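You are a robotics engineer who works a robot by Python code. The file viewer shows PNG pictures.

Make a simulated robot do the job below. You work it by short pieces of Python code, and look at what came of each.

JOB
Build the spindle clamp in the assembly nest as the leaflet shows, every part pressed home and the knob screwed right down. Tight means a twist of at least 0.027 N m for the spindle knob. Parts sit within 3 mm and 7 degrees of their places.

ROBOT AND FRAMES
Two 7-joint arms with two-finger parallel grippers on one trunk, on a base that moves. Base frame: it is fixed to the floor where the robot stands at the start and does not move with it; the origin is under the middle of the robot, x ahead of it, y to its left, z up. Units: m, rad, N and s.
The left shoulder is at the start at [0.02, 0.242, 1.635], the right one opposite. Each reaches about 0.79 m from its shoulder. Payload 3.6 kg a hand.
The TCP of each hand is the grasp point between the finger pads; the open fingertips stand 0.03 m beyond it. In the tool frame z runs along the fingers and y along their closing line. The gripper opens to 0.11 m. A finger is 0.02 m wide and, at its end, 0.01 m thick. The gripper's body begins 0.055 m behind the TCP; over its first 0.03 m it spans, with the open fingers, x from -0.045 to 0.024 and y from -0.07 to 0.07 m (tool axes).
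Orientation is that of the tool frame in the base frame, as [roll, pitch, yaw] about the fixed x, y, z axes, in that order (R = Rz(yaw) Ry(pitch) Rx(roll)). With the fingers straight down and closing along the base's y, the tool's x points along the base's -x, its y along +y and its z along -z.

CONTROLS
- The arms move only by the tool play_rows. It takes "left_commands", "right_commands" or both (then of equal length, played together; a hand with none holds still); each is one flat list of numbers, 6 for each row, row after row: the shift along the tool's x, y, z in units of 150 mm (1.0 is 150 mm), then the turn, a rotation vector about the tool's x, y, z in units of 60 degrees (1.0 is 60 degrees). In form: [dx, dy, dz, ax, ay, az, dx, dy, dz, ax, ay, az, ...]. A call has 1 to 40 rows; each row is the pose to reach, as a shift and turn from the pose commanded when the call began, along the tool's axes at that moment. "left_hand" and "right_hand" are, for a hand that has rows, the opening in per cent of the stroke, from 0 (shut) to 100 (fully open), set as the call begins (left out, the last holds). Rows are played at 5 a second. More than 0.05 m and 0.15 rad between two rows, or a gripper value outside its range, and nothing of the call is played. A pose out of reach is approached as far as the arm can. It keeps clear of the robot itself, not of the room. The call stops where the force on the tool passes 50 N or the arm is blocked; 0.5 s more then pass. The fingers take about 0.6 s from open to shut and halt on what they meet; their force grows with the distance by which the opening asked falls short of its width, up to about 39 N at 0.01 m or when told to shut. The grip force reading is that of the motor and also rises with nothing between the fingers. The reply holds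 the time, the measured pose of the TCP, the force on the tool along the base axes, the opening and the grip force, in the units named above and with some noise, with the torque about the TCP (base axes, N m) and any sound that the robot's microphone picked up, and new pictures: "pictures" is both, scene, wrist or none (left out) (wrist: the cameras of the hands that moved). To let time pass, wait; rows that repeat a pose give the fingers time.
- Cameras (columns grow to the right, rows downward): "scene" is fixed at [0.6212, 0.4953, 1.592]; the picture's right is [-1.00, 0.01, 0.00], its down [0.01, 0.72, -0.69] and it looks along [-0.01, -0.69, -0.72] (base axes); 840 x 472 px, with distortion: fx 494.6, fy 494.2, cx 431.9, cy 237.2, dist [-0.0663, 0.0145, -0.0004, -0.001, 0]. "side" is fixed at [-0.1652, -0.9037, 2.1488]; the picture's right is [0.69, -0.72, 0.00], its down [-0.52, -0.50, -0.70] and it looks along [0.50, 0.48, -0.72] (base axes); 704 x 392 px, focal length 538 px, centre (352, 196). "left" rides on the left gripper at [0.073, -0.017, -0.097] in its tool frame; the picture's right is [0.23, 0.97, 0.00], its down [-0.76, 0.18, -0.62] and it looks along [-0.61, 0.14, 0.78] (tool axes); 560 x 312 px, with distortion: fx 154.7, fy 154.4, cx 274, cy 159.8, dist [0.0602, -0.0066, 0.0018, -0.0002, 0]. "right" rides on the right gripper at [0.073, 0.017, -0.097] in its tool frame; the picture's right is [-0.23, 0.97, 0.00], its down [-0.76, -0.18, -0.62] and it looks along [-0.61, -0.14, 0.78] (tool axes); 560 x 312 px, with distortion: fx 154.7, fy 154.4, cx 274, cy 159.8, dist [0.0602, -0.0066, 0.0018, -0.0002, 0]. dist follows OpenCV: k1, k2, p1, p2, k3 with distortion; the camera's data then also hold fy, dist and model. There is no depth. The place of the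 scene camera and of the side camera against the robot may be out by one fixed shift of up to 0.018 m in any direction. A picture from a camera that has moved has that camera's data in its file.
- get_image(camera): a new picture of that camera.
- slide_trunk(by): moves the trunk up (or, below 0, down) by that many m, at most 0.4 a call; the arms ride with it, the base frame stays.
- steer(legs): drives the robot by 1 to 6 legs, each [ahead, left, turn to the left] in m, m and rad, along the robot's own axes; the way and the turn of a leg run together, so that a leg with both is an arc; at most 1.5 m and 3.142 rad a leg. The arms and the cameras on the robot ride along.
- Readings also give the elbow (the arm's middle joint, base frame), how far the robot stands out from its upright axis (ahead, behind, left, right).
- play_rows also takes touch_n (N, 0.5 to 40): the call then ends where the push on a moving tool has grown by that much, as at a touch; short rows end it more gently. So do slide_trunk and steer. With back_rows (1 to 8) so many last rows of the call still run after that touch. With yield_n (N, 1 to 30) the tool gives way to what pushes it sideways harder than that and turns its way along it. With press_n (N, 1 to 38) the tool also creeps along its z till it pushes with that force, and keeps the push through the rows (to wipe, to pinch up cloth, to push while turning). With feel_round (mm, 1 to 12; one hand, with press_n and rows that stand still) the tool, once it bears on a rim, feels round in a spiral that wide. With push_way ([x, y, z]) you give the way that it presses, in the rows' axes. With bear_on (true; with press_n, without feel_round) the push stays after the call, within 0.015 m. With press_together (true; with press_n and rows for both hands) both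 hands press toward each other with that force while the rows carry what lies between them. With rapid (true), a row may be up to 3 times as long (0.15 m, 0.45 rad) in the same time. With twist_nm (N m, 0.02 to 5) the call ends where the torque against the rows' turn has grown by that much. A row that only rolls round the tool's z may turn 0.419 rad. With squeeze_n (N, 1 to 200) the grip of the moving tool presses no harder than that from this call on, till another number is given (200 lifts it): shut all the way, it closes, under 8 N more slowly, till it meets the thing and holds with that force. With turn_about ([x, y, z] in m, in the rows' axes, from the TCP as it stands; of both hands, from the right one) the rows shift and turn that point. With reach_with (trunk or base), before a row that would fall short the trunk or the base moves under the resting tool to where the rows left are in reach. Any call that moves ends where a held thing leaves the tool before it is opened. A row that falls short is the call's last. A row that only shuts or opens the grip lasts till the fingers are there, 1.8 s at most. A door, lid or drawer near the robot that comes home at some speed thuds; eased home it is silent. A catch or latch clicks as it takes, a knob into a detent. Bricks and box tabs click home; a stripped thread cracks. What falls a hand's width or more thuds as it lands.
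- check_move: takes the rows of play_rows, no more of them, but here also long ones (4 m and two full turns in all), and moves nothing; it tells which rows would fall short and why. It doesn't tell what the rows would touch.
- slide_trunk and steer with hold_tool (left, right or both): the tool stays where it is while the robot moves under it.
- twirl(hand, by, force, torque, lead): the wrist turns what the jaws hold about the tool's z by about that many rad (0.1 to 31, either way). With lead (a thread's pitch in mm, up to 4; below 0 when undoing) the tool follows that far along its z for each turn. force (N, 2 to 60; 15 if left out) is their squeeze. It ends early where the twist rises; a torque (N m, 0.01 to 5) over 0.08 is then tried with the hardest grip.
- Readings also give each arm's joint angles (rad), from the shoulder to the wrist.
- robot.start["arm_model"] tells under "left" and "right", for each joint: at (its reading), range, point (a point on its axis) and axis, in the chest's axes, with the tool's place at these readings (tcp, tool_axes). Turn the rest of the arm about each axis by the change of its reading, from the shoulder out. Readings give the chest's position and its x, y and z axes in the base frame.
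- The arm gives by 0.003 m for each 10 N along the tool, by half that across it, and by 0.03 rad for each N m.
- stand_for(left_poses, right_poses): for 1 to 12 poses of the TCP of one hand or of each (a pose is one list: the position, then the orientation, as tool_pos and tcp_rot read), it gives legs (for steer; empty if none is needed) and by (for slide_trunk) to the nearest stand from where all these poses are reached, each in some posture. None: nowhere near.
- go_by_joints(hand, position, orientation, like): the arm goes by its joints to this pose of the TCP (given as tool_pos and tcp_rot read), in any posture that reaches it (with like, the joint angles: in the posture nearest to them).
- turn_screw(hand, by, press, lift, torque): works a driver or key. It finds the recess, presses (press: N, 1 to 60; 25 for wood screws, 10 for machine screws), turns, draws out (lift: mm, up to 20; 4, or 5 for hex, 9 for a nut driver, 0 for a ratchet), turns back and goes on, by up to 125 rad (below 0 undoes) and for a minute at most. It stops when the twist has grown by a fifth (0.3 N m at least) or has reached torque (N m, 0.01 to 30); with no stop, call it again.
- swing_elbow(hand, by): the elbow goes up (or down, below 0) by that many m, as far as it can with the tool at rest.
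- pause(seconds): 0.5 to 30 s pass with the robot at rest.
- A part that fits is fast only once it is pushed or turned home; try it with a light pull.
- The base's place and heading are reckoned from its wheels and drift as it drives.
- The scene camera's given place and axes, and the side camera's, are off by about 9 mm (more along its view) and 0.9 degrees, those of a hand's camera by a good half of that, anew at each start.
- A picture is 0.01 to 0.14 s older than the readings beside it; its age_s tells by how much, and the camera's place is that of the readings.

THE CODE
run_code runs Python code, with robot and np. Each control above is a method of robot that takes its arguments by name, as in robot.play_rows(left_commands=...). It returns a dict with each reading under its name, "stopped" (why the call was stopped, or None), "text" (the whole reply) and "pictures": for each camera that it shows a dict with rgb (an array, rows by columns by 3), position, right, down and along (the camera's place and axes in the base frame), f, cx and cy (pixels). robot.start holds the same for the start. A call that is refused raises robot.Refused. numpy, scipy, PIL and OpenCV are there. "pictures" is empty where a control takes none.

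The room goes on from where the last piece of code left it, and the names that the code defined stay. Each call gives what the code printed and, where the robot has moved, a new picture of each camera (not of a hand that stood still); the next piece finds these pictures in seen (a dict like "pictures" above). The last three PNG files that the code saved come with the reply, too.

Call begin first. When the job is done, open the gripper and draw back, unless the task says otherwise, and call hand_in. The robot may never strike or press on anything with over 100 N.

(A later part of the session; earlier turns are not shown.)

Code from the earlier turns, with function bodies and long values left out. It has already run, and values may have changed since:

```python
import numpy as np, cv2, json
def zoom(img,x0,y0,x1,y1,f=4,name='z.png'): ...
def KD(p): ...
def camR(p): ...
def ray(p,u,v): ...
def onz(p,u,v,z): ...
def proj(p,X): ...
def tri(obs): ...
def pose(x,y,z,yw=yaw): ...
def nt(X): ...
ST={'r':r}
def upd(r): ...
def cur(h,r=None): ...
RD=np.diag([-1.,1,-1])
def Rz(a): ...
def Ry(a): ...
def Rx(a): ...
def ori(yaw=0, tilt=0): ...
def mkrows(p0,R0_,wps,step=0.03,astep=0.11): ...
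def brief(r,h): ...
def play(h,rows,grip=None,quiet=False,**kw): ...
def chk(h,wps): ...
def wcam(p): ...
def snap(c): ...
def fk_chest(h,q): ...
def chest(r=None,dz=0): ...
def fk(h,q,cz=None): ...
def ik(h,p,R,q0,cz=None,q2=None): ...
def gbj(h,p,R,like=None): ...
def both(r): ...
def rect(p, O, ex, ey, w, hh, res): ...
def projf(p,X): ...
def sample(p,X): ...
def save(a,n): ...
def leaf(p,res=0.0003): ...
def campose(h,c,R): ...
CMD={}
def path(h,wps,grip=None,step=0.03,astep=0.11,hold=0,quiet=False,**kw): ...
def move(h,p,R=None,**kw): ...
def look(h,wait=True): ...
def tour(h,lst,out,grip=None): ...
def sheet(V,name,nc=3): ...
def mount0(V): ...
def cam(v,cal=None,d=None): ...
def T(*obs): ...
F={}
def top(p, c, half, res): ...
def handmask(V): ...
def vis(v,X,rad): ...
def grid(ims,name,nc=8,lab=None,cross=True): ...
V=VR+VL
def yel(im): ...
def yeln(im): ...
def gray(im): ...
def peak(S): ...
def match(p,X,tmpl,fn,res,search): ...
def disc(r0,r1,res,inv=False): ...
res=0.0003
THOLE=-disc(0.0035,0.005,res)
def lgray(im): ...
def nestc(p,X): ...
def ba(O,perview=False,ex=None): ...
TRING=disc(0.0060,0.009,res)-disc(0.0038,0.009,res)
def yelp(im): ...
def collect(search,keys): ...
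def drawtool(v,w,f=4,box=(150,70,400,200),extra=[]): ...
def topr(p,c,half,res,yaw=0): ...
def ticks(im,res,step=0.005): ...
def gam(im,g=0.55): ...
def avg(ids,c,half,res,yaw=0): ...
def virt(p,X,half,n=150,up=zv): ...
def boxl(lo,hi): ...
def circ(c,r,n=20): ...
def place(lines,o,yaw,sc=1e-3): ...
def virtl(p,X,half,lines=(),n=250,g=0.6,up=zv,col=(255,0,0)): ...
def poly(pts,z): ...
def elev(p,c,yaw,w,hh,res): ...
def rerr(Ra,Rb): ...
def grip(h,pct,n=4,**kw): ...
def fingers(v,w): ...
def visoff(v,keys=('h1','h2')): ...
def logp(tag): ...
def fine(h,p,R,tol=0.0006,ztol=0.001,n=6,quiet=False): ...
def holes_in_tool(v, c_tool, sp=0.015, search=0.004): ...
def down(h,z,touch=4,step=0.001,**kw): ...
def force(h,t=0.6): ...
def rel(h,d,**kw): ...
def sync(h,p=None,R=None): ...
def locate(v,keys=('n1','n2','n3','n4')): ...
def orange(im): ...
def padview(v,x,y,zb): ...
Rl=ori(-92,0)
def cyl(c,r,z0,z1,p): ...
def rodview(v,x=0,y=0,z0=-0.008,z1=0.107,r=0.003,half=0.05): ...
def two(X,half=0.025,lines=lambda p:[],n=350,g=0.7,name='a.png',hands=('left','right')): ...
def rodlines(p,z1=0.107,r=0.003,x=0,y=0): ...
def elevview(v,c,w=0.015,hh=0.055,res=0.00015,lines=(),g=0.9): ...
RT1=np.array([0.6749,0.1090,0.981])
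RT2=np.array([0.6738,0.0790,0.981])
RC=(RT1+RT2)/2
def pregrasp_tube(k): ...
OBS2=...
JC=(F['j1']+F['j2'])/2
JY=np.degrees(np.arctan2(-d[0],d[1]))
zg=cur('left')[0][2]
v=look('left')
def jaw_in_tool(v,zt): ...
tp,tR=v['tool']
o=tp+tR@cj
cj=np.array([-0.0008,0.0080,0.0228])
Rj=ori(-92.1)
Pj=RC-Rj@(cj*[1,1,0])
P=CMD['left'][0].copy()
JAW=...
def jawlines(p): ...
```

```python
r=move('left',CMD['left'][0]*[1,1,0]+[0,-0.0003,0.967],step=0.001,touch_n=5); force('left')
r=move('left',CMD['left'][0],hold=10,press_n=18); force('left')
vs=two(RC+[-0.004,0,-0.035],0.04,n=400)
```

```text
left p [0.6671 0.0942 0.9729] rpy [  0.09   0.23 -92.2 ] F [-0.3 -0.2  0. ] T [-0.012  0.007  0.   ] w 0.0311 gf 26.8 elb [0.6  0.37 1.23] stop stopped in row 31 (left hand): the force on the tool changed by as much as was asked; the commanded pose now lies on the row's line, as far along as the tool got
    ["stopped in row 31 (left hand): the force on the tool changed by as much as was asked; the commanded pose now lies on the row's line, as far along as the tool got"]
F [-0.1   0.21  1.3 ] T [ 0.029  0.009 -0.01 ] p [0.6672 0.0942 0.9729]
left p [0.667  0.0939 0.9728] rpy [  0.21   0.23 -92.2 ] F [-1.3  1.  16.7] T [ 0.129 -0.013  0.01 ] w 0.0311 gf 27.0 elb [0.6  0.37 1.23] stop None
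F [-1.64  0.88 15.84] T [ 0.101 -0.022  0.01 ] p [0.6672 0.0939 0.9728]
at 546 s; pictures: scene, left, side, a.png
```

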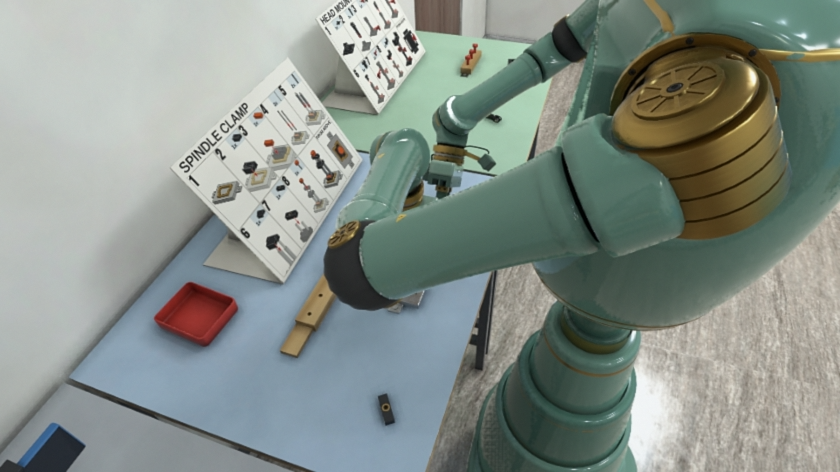

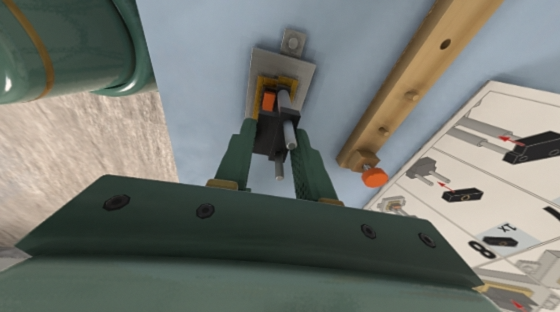

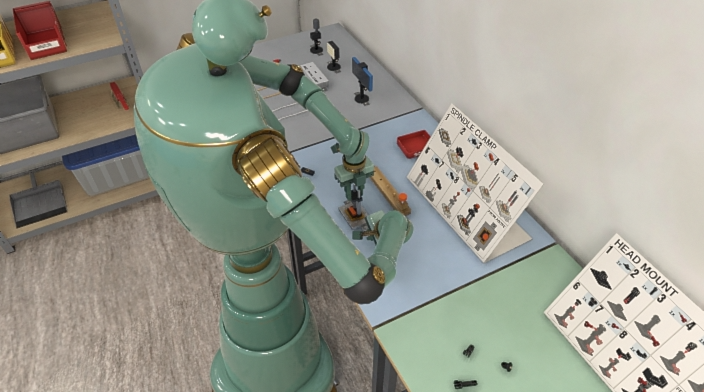

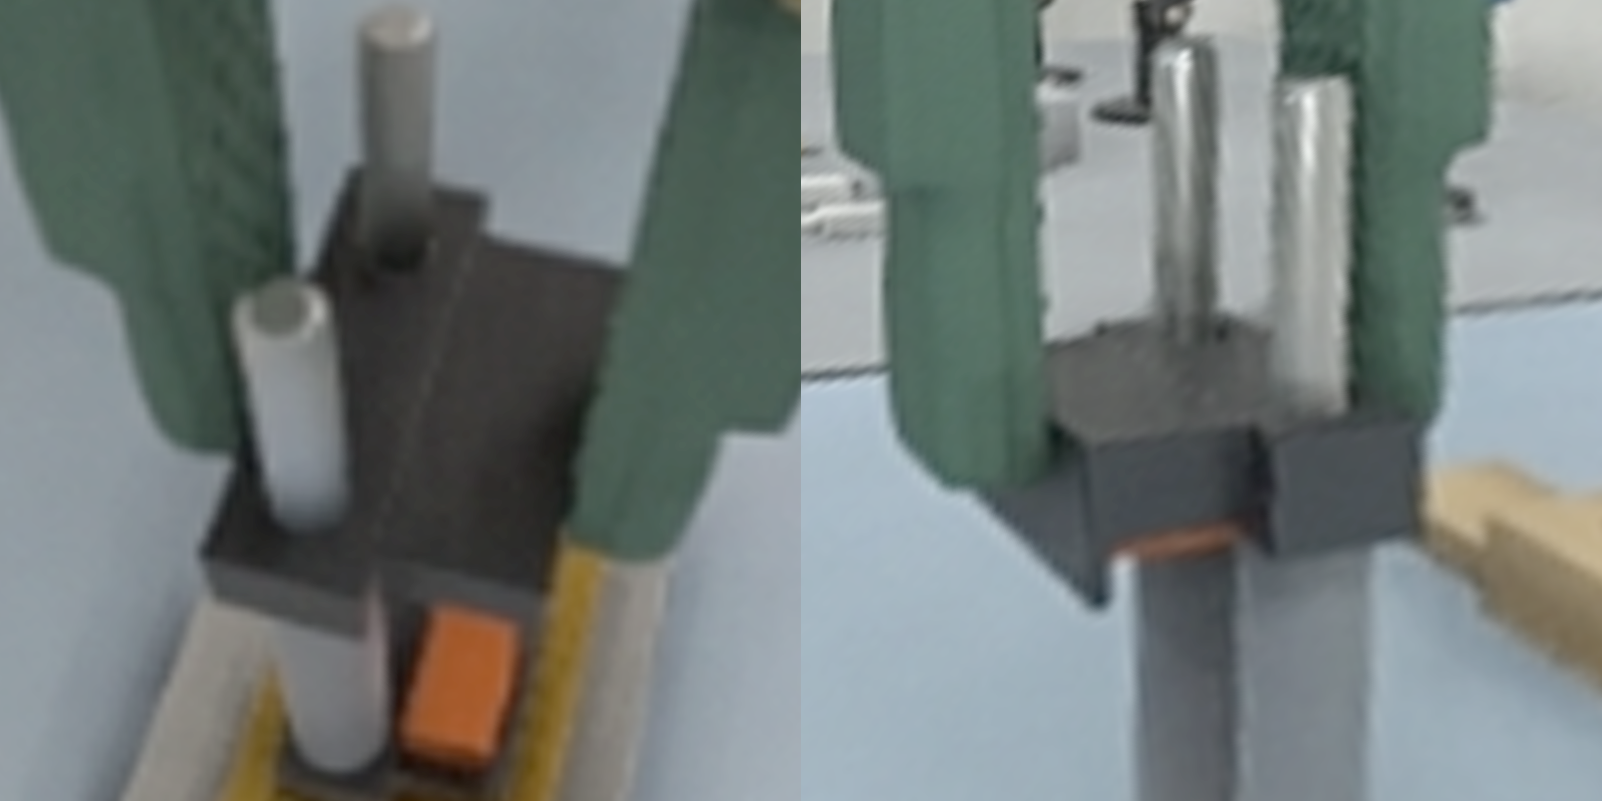

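```python
rel('left',[0,0,0.005],hold=1,step=0.003,quiet=True)
grip('left',45,n=3,quiet=True,squeeze_n=200)
r=rel('left',[0,0,0.07],step=0.01,touch_n=6)
sync('left',[0.667,0.13,1.045],Rl)
BR=F['ring'].copy()
move('left',[0.65,0.33,1.02],ori(-30),grip=80,quiet=True)
VG=[]
tour('left',[([0.66,0.35,0.93],-10,0),([0.635,0.33,0.925],-55,0),([0.66,0.26,0.94],-30,0)],VG)
grid([ticks(gam(topr(cam(v),BR,0.035,0.00014,35)),0.00014) for v in VG+[V[18],V[28],V[31]]],'a.png',3,None,False)
```

```text
left p [0.6659 0.0952 1.0402] rpy [ -0.03   0.29 -92.2 ] F [-0.4  0.2  0.2] T [-0.007 -0.012  0.03 ] w 0.0501 gf 0.1 elb [0.62 0.38 1.27] stop None
   err mm [-1.1  1.2 -7.6]
at 561 s; pictures: scene, left, side, a.png
```

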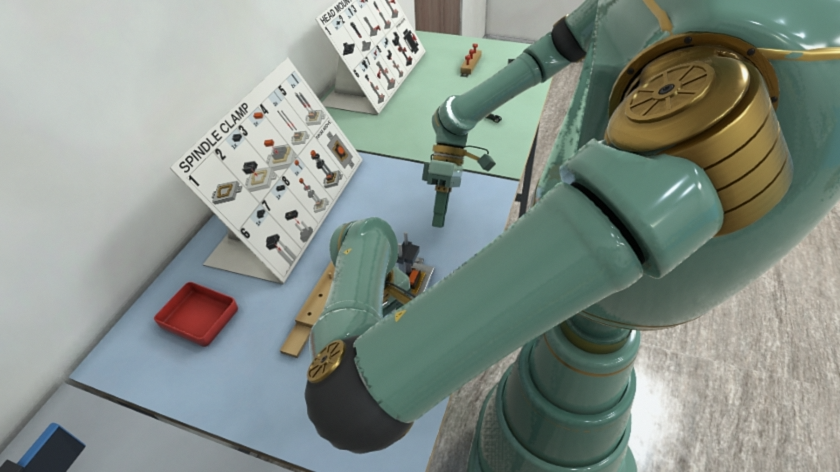

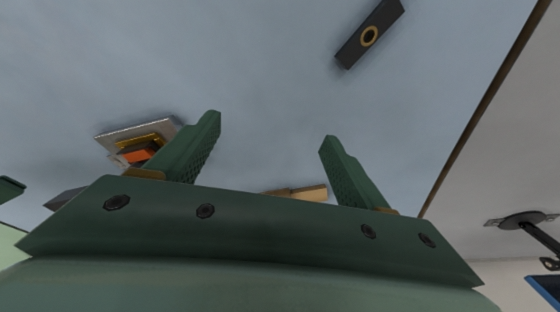

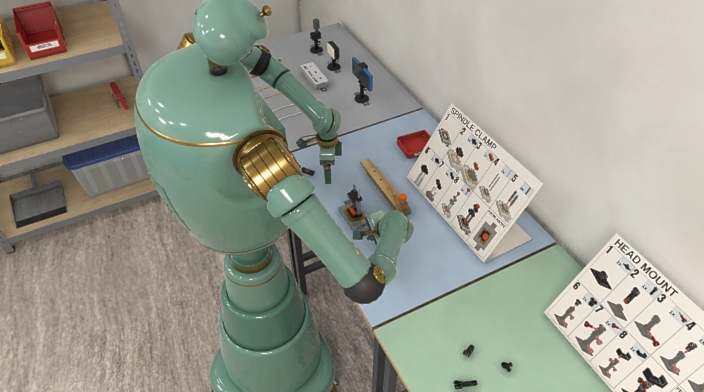

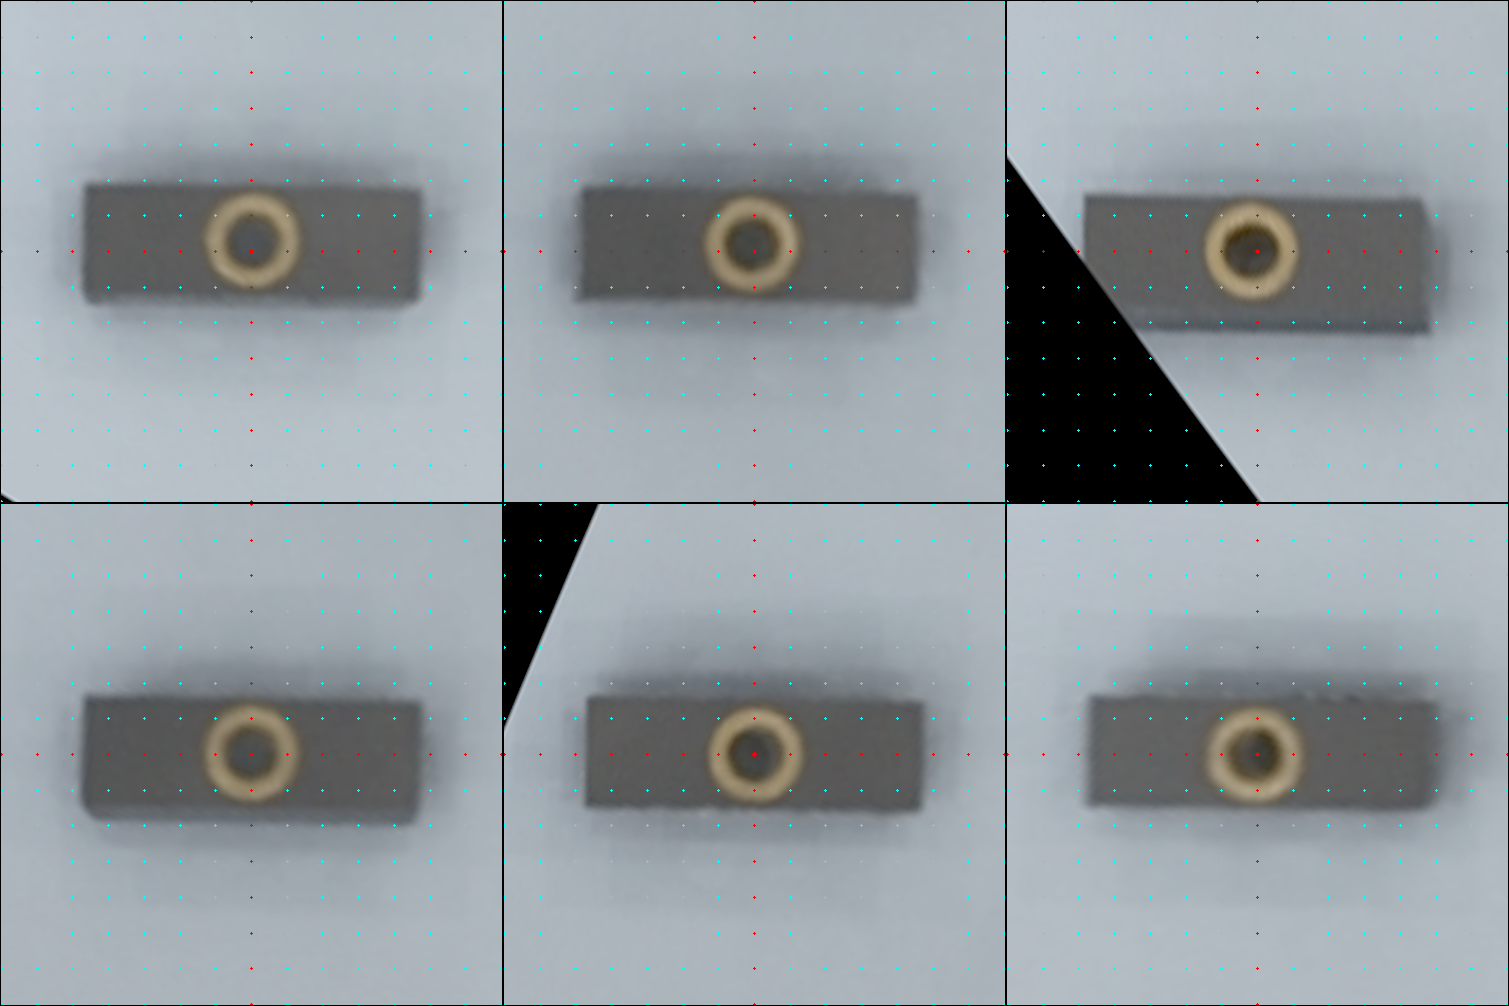

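```python
BY=34.0; Rg=ori(BY-90)
Pg=BR+[0.0003,0.0002,0]; Pg[2]=0.91
move('left',Pg,Rg,grip=32,hold=2,quiet=True)
Pg[2]=0.8835
fine('left',Pg,Rg)
v0=look('left')
r=grip('left',0,n=5); force('left'); zg=cur('left')[0][2]
r=rel('left',[0,0,0.04],step=0.01)
v=look('left'); tp,tR=v['tool']; zt=zg-0.862
Y,sc_=match(cam(v),tp+tR@[0,0,zt],TRING,yelp,res,0.004); cg=tR.T@(Y-tp); print(cg*1e3,sc_)
BRI=boxl((-8,-24,-12),(8,24,0))+circ((0,0,0),6.5)+circ((0,15,-12),3.3)+circ((0,-15,-12),3.3)
save(np.hstack([virtl(cam(v0),BR,0.04,place(BRI,BR,BY)+fingers(v0,0.035),n=350),virtl(cam(v),Y,0.04,place(BRI,Y,tR@ori(-90).T),n=350)]),'a.png')
```

```text
fine left it 4 err [0.6 0.6 0.6] [-0.13  0.3   0.07] cmd off [-0.5  0.8 -0.4]
left p [0.6254 0.3523 0.8837] rpy [ -0.32   0.   -56.16] F [-0.5 -0.5  0.3] T [-0.047  0.017  0.01 ] w 0.0155 gf 38.7 elb [0.5  0.56 1.24] stop None
   err mm [ 1.3 -0.3  0.6]
F [-0.05  0.07 -0.14] T [-0.01  -0.003  0.01 ] p [0.6254 0.3524 0.8837]
left p [0.6242 0.352  0.9242] rpy [ -0.38   0.   -55.93] F [-0.3 -0.3  0.5] T [-0.015  0.016  0.   ] w 0.0155 gf 39.1 elb [0.5  0.57 1.27] stop None
   err mm [ 0.  -0.6  1.1]
[ 0.6368  0.043  21.6997] 0.8724531
at 570 s; pictures: scene, left, side, a.png
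```

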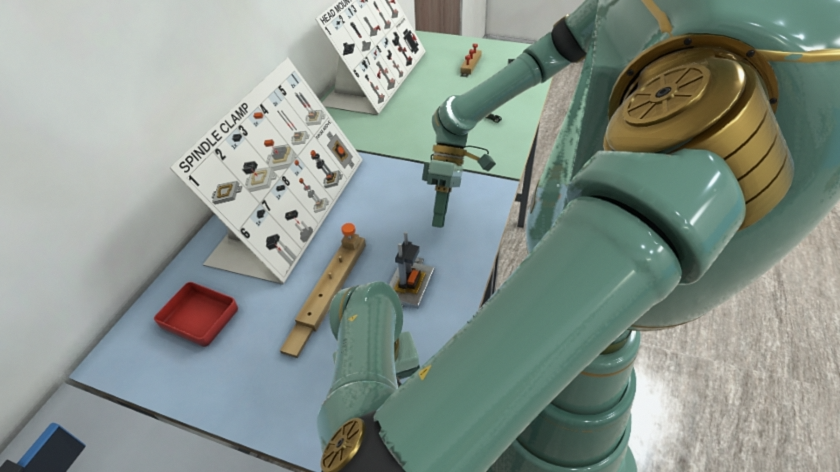

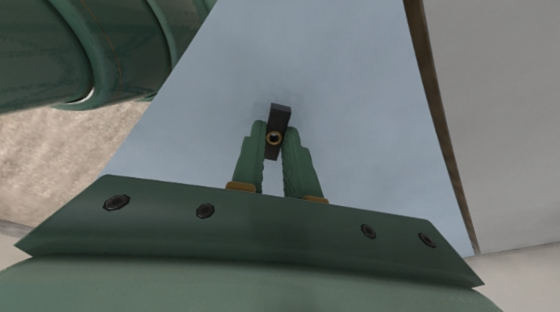

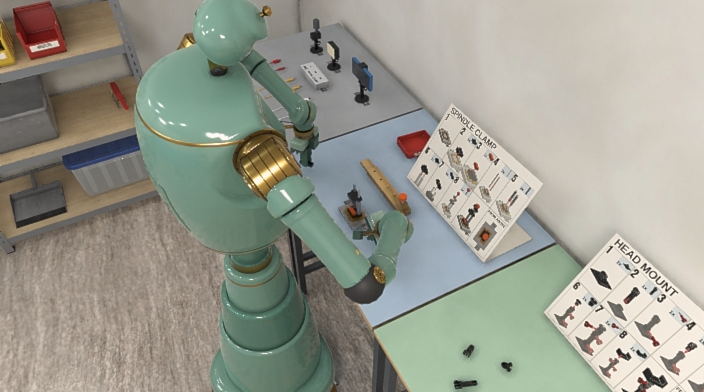

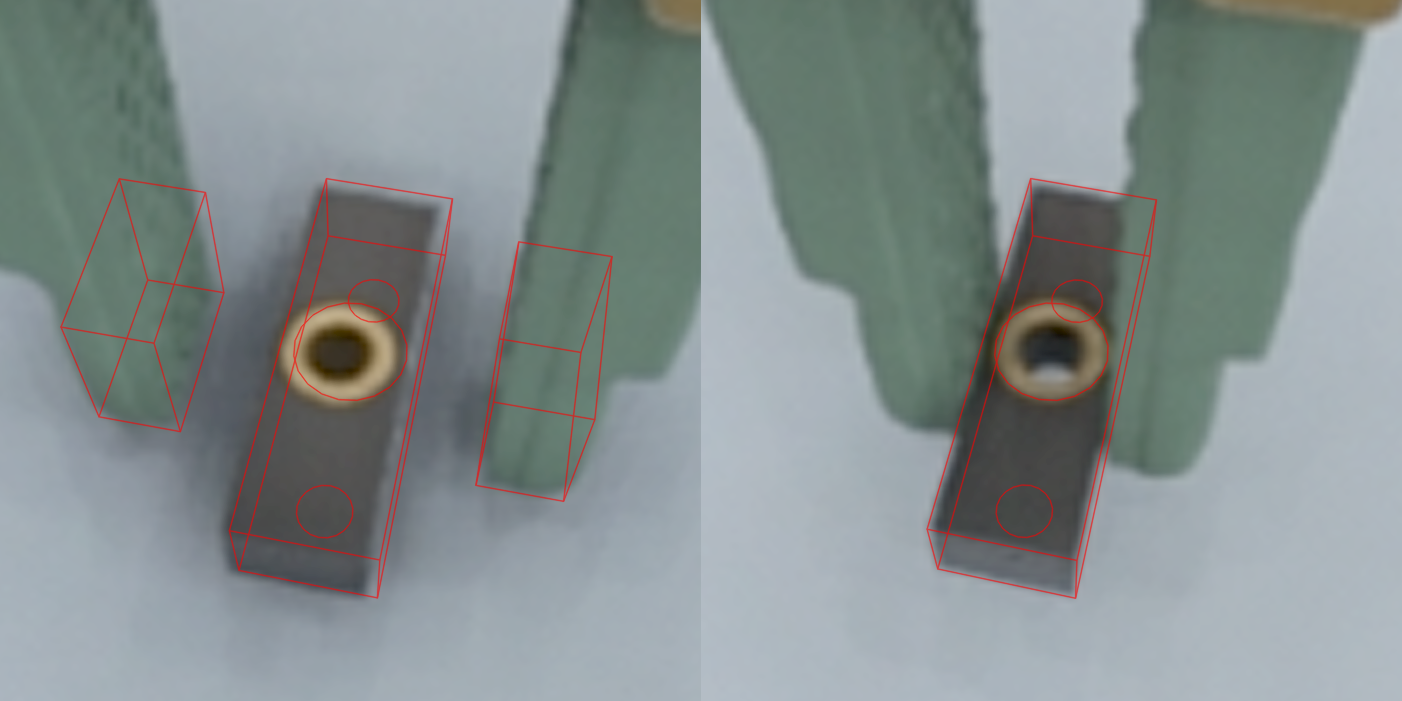

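```python
cg=np.array([0.0007,0.0,0.0217])
Pg=RC-Rj@(cg*[1,1,0]); Pg[2]=1.095
P=CMD['left'][0].copy(); P[2]=1.05
path('left',[(P,Rg),(Pg,Rj)],quiet=True)
def brilines(p):
    tp,tR=cur('left'); return place(BRI,tp+tR@cg,tR@ori(-90).T)+sum([cyl(x,0.003,0.95,0.980,p) for x in (RT1,RT2)],[])
Ro2=Rx(55)@RD
move('right',campose('right',[0.57,-0.085,1.0],Ro2),Ro2)
v=look('right'); X=RC*[1,1,0]+[0,0,1.062]
save(np.hstack([virtl(cam(v),X,0.035,g=0.5),virtl(cam(v),X,0.035,brilines(cam(v)),g=0.5)]),'b.png')
move('right',OBS2[0]+[0,-0.035,-0.03],OBS2[1],quiet=True)
Pg[2]=0.980+0.0337+0.004
fine('left',Pg,Rj)
vs=two(RC+[0,0,0.003],0.035,brilines,n=400)
```

```text
right p [ 0.6453 -0.0159  0.932 ] rpy [55.21 -0.06 -0.18] F [0.9 0.8 0.2] T [0.01  0.003 0.03 ] w 0.0065 gf 0.1 elb [ 0.43 -0.32  1.16] stop None
   err mm [ 2.3 -0.6  1.6]
fine left it 3 err [-0.6 -0.2 -0.1] [0.06 0.15 0.08] cmd off [-0.4  0.4  0.2]
at 580 s; pictures: scene, left, side, b.png, a.png
```

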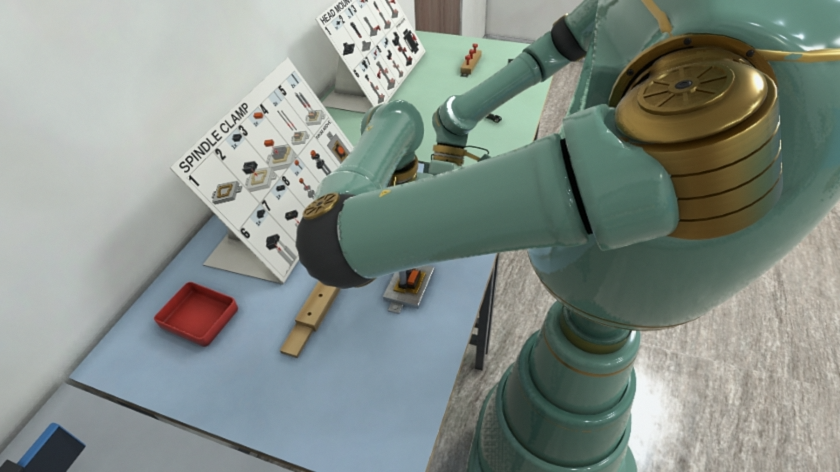

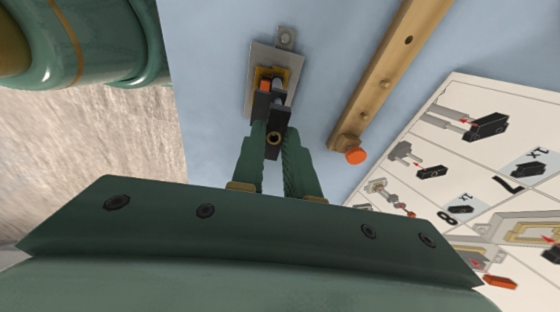

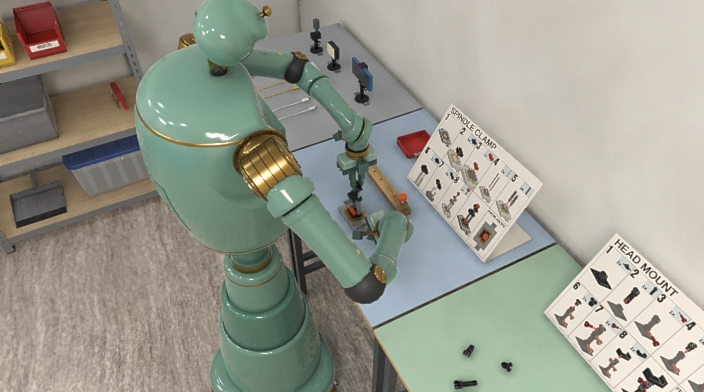

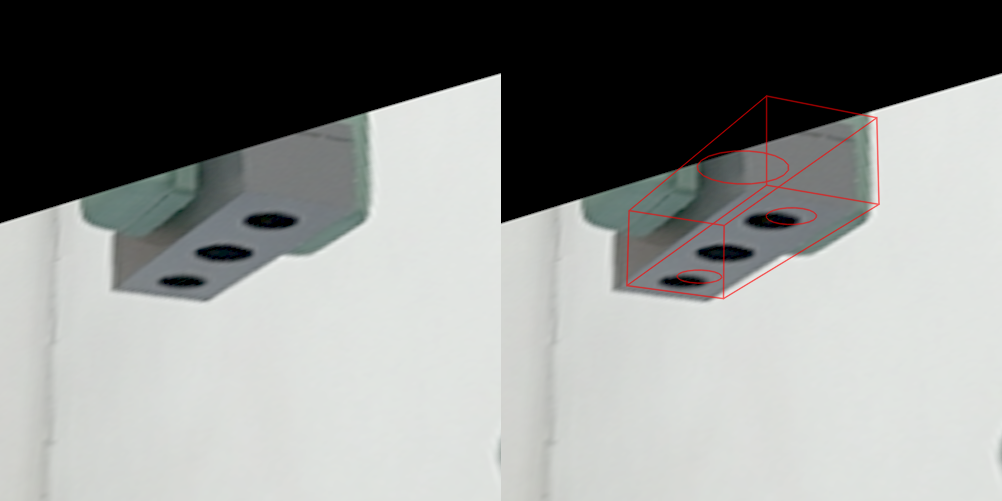

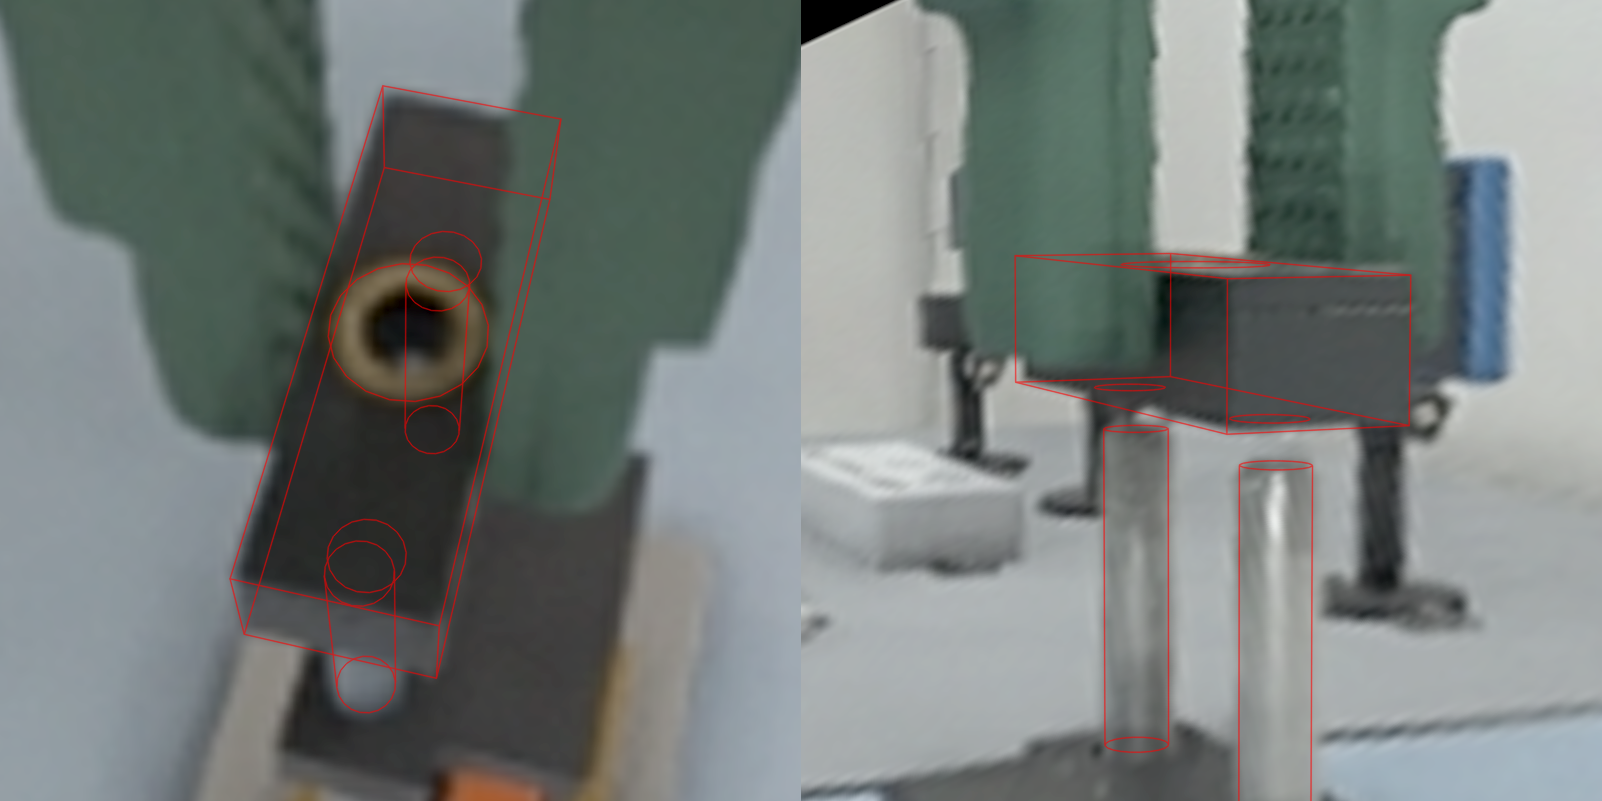

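```python
r=path('left',[(Pg+[0.0002,0,-0.001],Rj),(Pg+[0.0002,0,-0.018],Rj)],step=0.001,touch_n=3); force('left'); print('bottom',cur('left')[0][2]-0.0337)
vs=two(RC+[0,0,-0.003],0.035,n=400)
```

```text
left p [0.6745 0.0931 1.006 ] rpy [ -0.26   0.06 -92.02] F [0.  0.2 1.1] T [0.057 0.09  0.01 ] w 0.0155 gf 38.9 elb [0.62 0.37 1.26] stop stopped in row 15 (left hand): the force on the tool changed by as much as was asked; the commanded pose now lies on the row's line, as far along as the tool got
    ['heard: snap', "stopped in row 15 (left hand): the force on the tool changed by as much as was asked; the commanded pose now lies on the row's line, as far along as the tool got"]
F [-0.74  0.46  1.48] T [ 0.047  0.087 -0.01 ] p [0.6745 0.0931 1.006 ]
bottom 0.9723
at 585 s; pictures: scene, left, side, a.png
```

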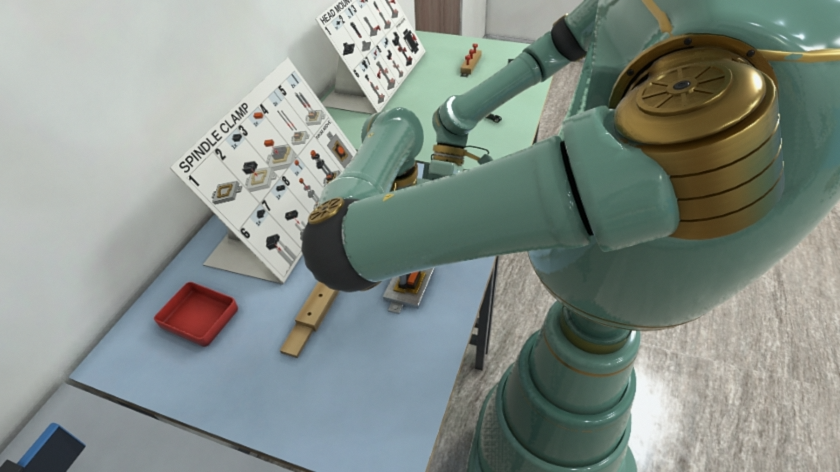

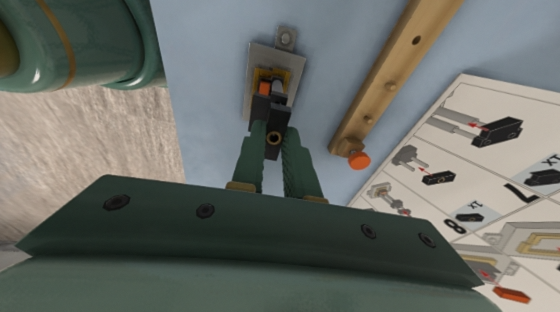

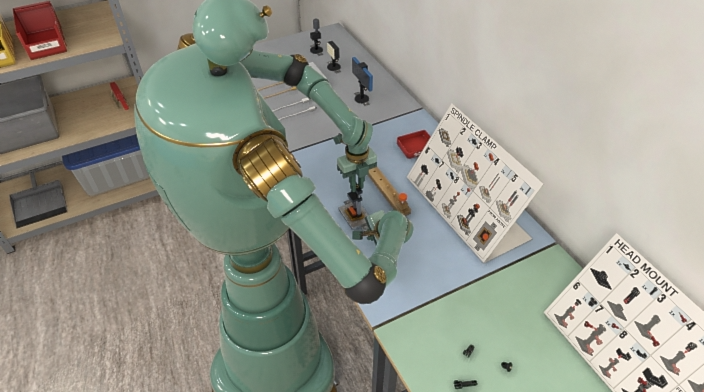

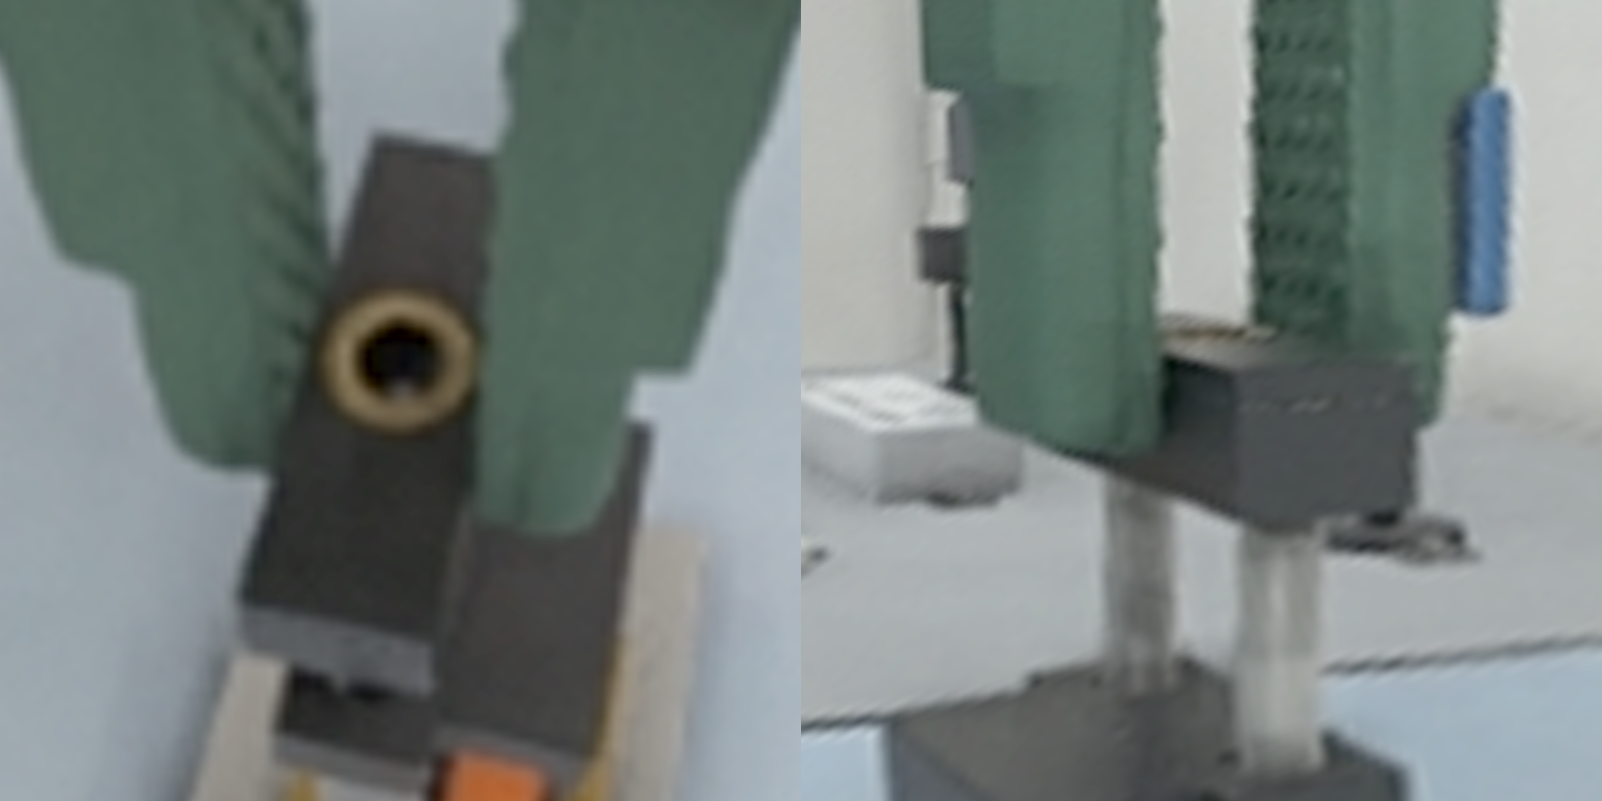

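```python
r=move('left',CMD['left'][0],hold=10,press_n=15); force('left')
rel('left',[0,0,0.0055],hold=1,step=0.003,quiet=True); f=force('left')
for i in range(3):
    if f[2]<-1.8: break
    rel('left',[0,0,0.001],hold=1,quiet=True); f=force('left')
rel('left',[0,0,-0.0015],quiet=True)
grip('left',40,n=3,quiet=True)
r=rel('left',[0,0,0.04],step=0.01,touch_n=6)
move('right',[0.64,-0.16,0.96],Rx(20)@RD,quiet=True)
sync('left',[0.675,0.10,1.05],Rl)
VK=[]
tour('left',[([0.69,0.10,1.04],-10,0),([0.68,0.09,1.04],-50,0),([0.675,0.085,1.04],-92,0),([0.665,0.095,1.04],-135,0)],VK,grip=80)
obs=[]
for v in VK:
    p=cam(v); Y,sc_=match(p,[RC[0],RC[1],0.9843],TRING,yelp,res,0.004); print(Y,sc_); u,w=projf(p,Y); obs.append((p,float(u),float(w)))
print(tri(obs))
KN=np.array([0.8125,0.038,0.917])
VN=[]
tour('left',[([0.80,0.06,1.03],-60,0),([0.8125,0.045,0.98],-92,0)],VN)
ids=[V[3],V[11],V[13],V[21],V[24],VN[0],VN[1],V[8]]
def knl(p,K=KN): return cyl(K,0.0125,K[2]-0.012,K[2],p)+cyl(K,0.003,K[2]-0.03,K[2]-0.012,p)
grid([virtl(cam(v),KN-[0,0,0.012],0.03,knl(cam(v)),n=180,g=0.9,col=(0,0,255)) for v in ids],'a.png',4,None,False)
```

```text
left p [0.6744 0.0931 1.006 ] rpy [ -0.15   0.06 -92.02] F [-0.5  0.4 12.6] T [ 0.026  0.123 -0.01 ] w 0.0155 gf 38.9 elb [0.62 0.37 1.26] stop None
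F [-1.27  0.64 13.51] T [0.074 0.137 0.01 ] p [0.6745 0.0931 1.006 ]
F [-2.32 -1.23  2.71] T [-0.029  0.096 -0.01 ] p [0.6745 0.0934 1.006 ]
F [-1.13 -0.48 -2.28] T [-0.034  0.042 -0.03 ] p [0.6746 0.0932 1.006 ]
left p [0.6735 0.0935 1.046 ] rpy [ -0.15  -0.11 -92.02] F [-0.3 -0.1  0.4] T [ 0.011 -0.038  0.03 ] w 0.0435 gf 0.1 elb [0.63 0.37 1.28] stop None
   err mm [-0.8  0.4 -5. ]
[0.6747 0.0937 0.9843] 0.8984463
[0.6742 0.094  0.9843] 0.891173
[0.6745 0.0933 0.9843] 0.91288537
[0.6734 0.0937 0.9843] 0.9086917
(array([0.674 , 0.094 , 0.9857]), [0.0004, 0.0003, 0.0004, 0.0004])
at 612 s; pictures: scene, right, left, side, a.png
```

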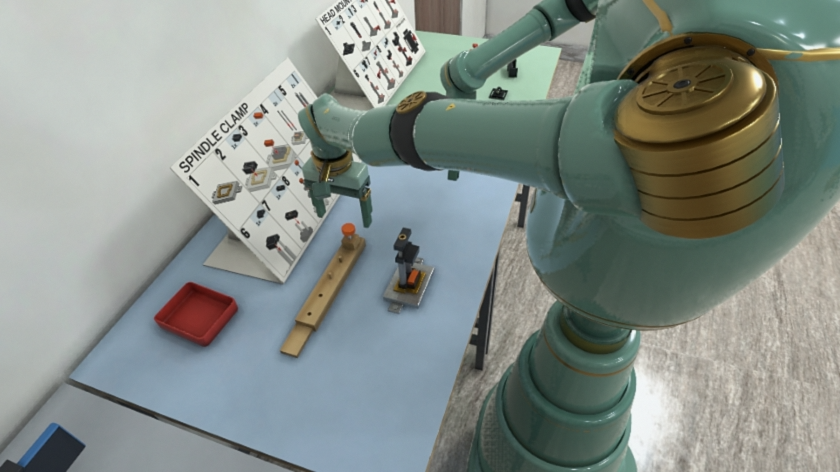

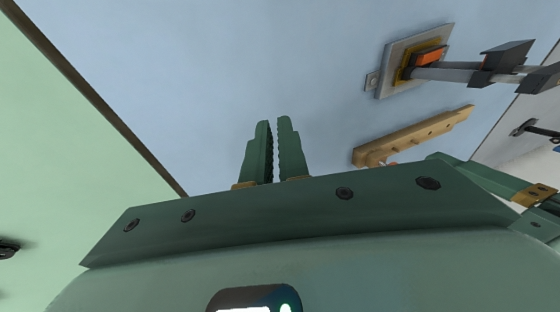

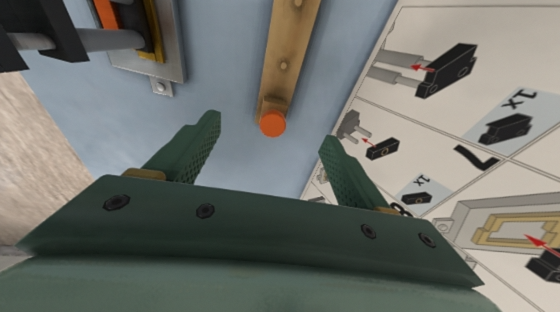

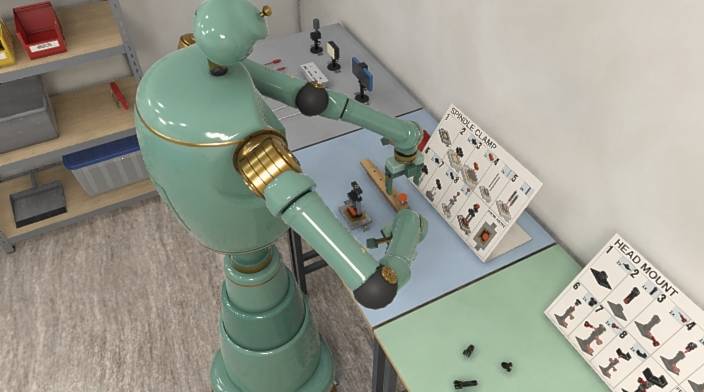

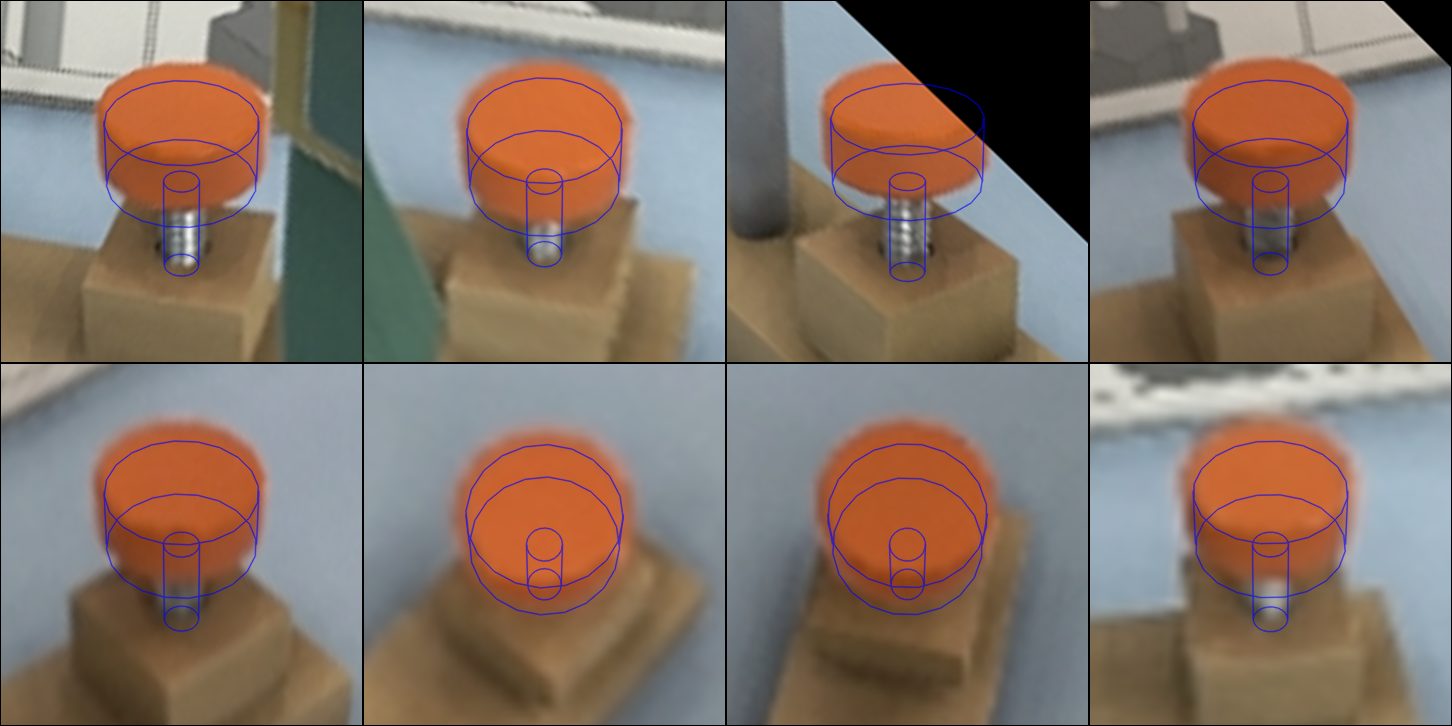

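```python
RG=np.array([0.6742,0.0938,0.9846]); KN=np.array([0.8125,0.038,0.920])
print(chest()[0],ST['r']['left_joint angles'])
chk('left',[(np.array([KN[0],KN[1],0.940]),Rl)])
```

```text
[0.3219 0.1001 1.4048] [1.126, -0.407, -1.518, 0.222, 1.637, -1.431, -0.508]
left hand would fall short: row 1 (row 1: joint 2 at its end (1 is at the shoulder); short by 0.038 m and 0.0 rad; the last pose is in reach with the trunk moved by -0.15 m; with reach_with the robot looks for a place from which the rows are in reach)
at 612 s; pictures: scene, side
```

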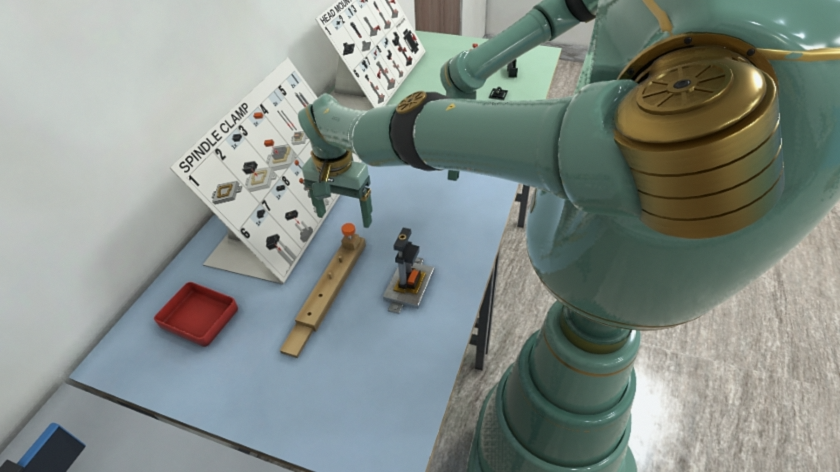

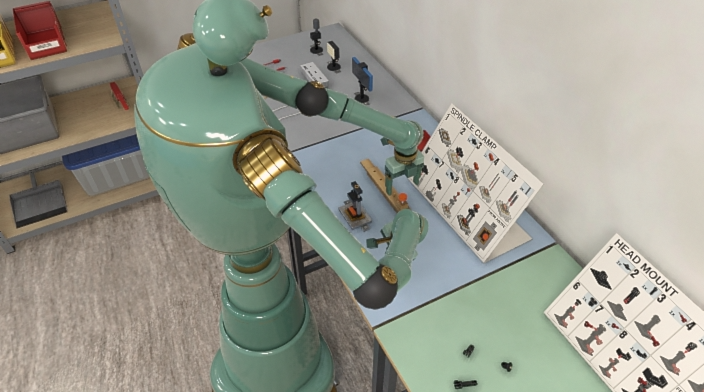

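```python
path('left',[(np.array([0.80,0.06,1.06]),Rl),(np.array([0.76,0.22,1.06]),ori(-50)),(np.array([0.68,0.34,1.03]),ori(0))],grip=5)
Rk=ori(88)
path('right',[(np.array([0.68,-0.13,1.03]),ori(20)),(np.array([0.78,-0.03,1.03]),Rk)],grip=45)
sync('right',[0.80,0.02,1.02],Rk)
chk('right',[(np.array([KN[0],KN[1],0.940]),Rk)])
fine('right',[KN[0],KN[1],0.975],Rk)
v=look('right')
def knl(p,K=KN): return cyl(K,0.0135,K[2]-0.011,K[2],p)+cyl(K,0.0035,K[2]-0.03,K[2]-0.011,p)
save(virtl(cam(v),KN,0.04,knl(cam(v))+fingers(v,ST['r']['right_grip_width']),n=400,g=0.9,col=(0,0,255)),'a.png')
```

```text
left p [0.6782 0.34   1.0294] rpy [-0.15 -0.06 -0.06] F [ 0.  -0.4 -0.4] T [0.01  0.003 0.03 ] w 0.0059 gf 0.1 elb [0.53 0.57 1.31] stop None
   err mm [-1.8  0.  -0.6]
right p [ 0.782  -0.0304  1.0299] rpy [ 0.32 -0.29 88.07] F [0.3 0.2 0.5] T [-0.004 -0.022  0.01 ] w 0.0499 gf 0.1 elb [ 0.59 -0.25  1.24] stop None
   err mm [ 2.  -0.4 -0.1]
every row is in reach
fine right it 5 err [ 0.7 -1.1 -0.1] [-0.06 -0.09 -0.05] cmd off [-0.2  0.6  0.3]
at 625 s; pictures: scene, right, left, side, a.png
```

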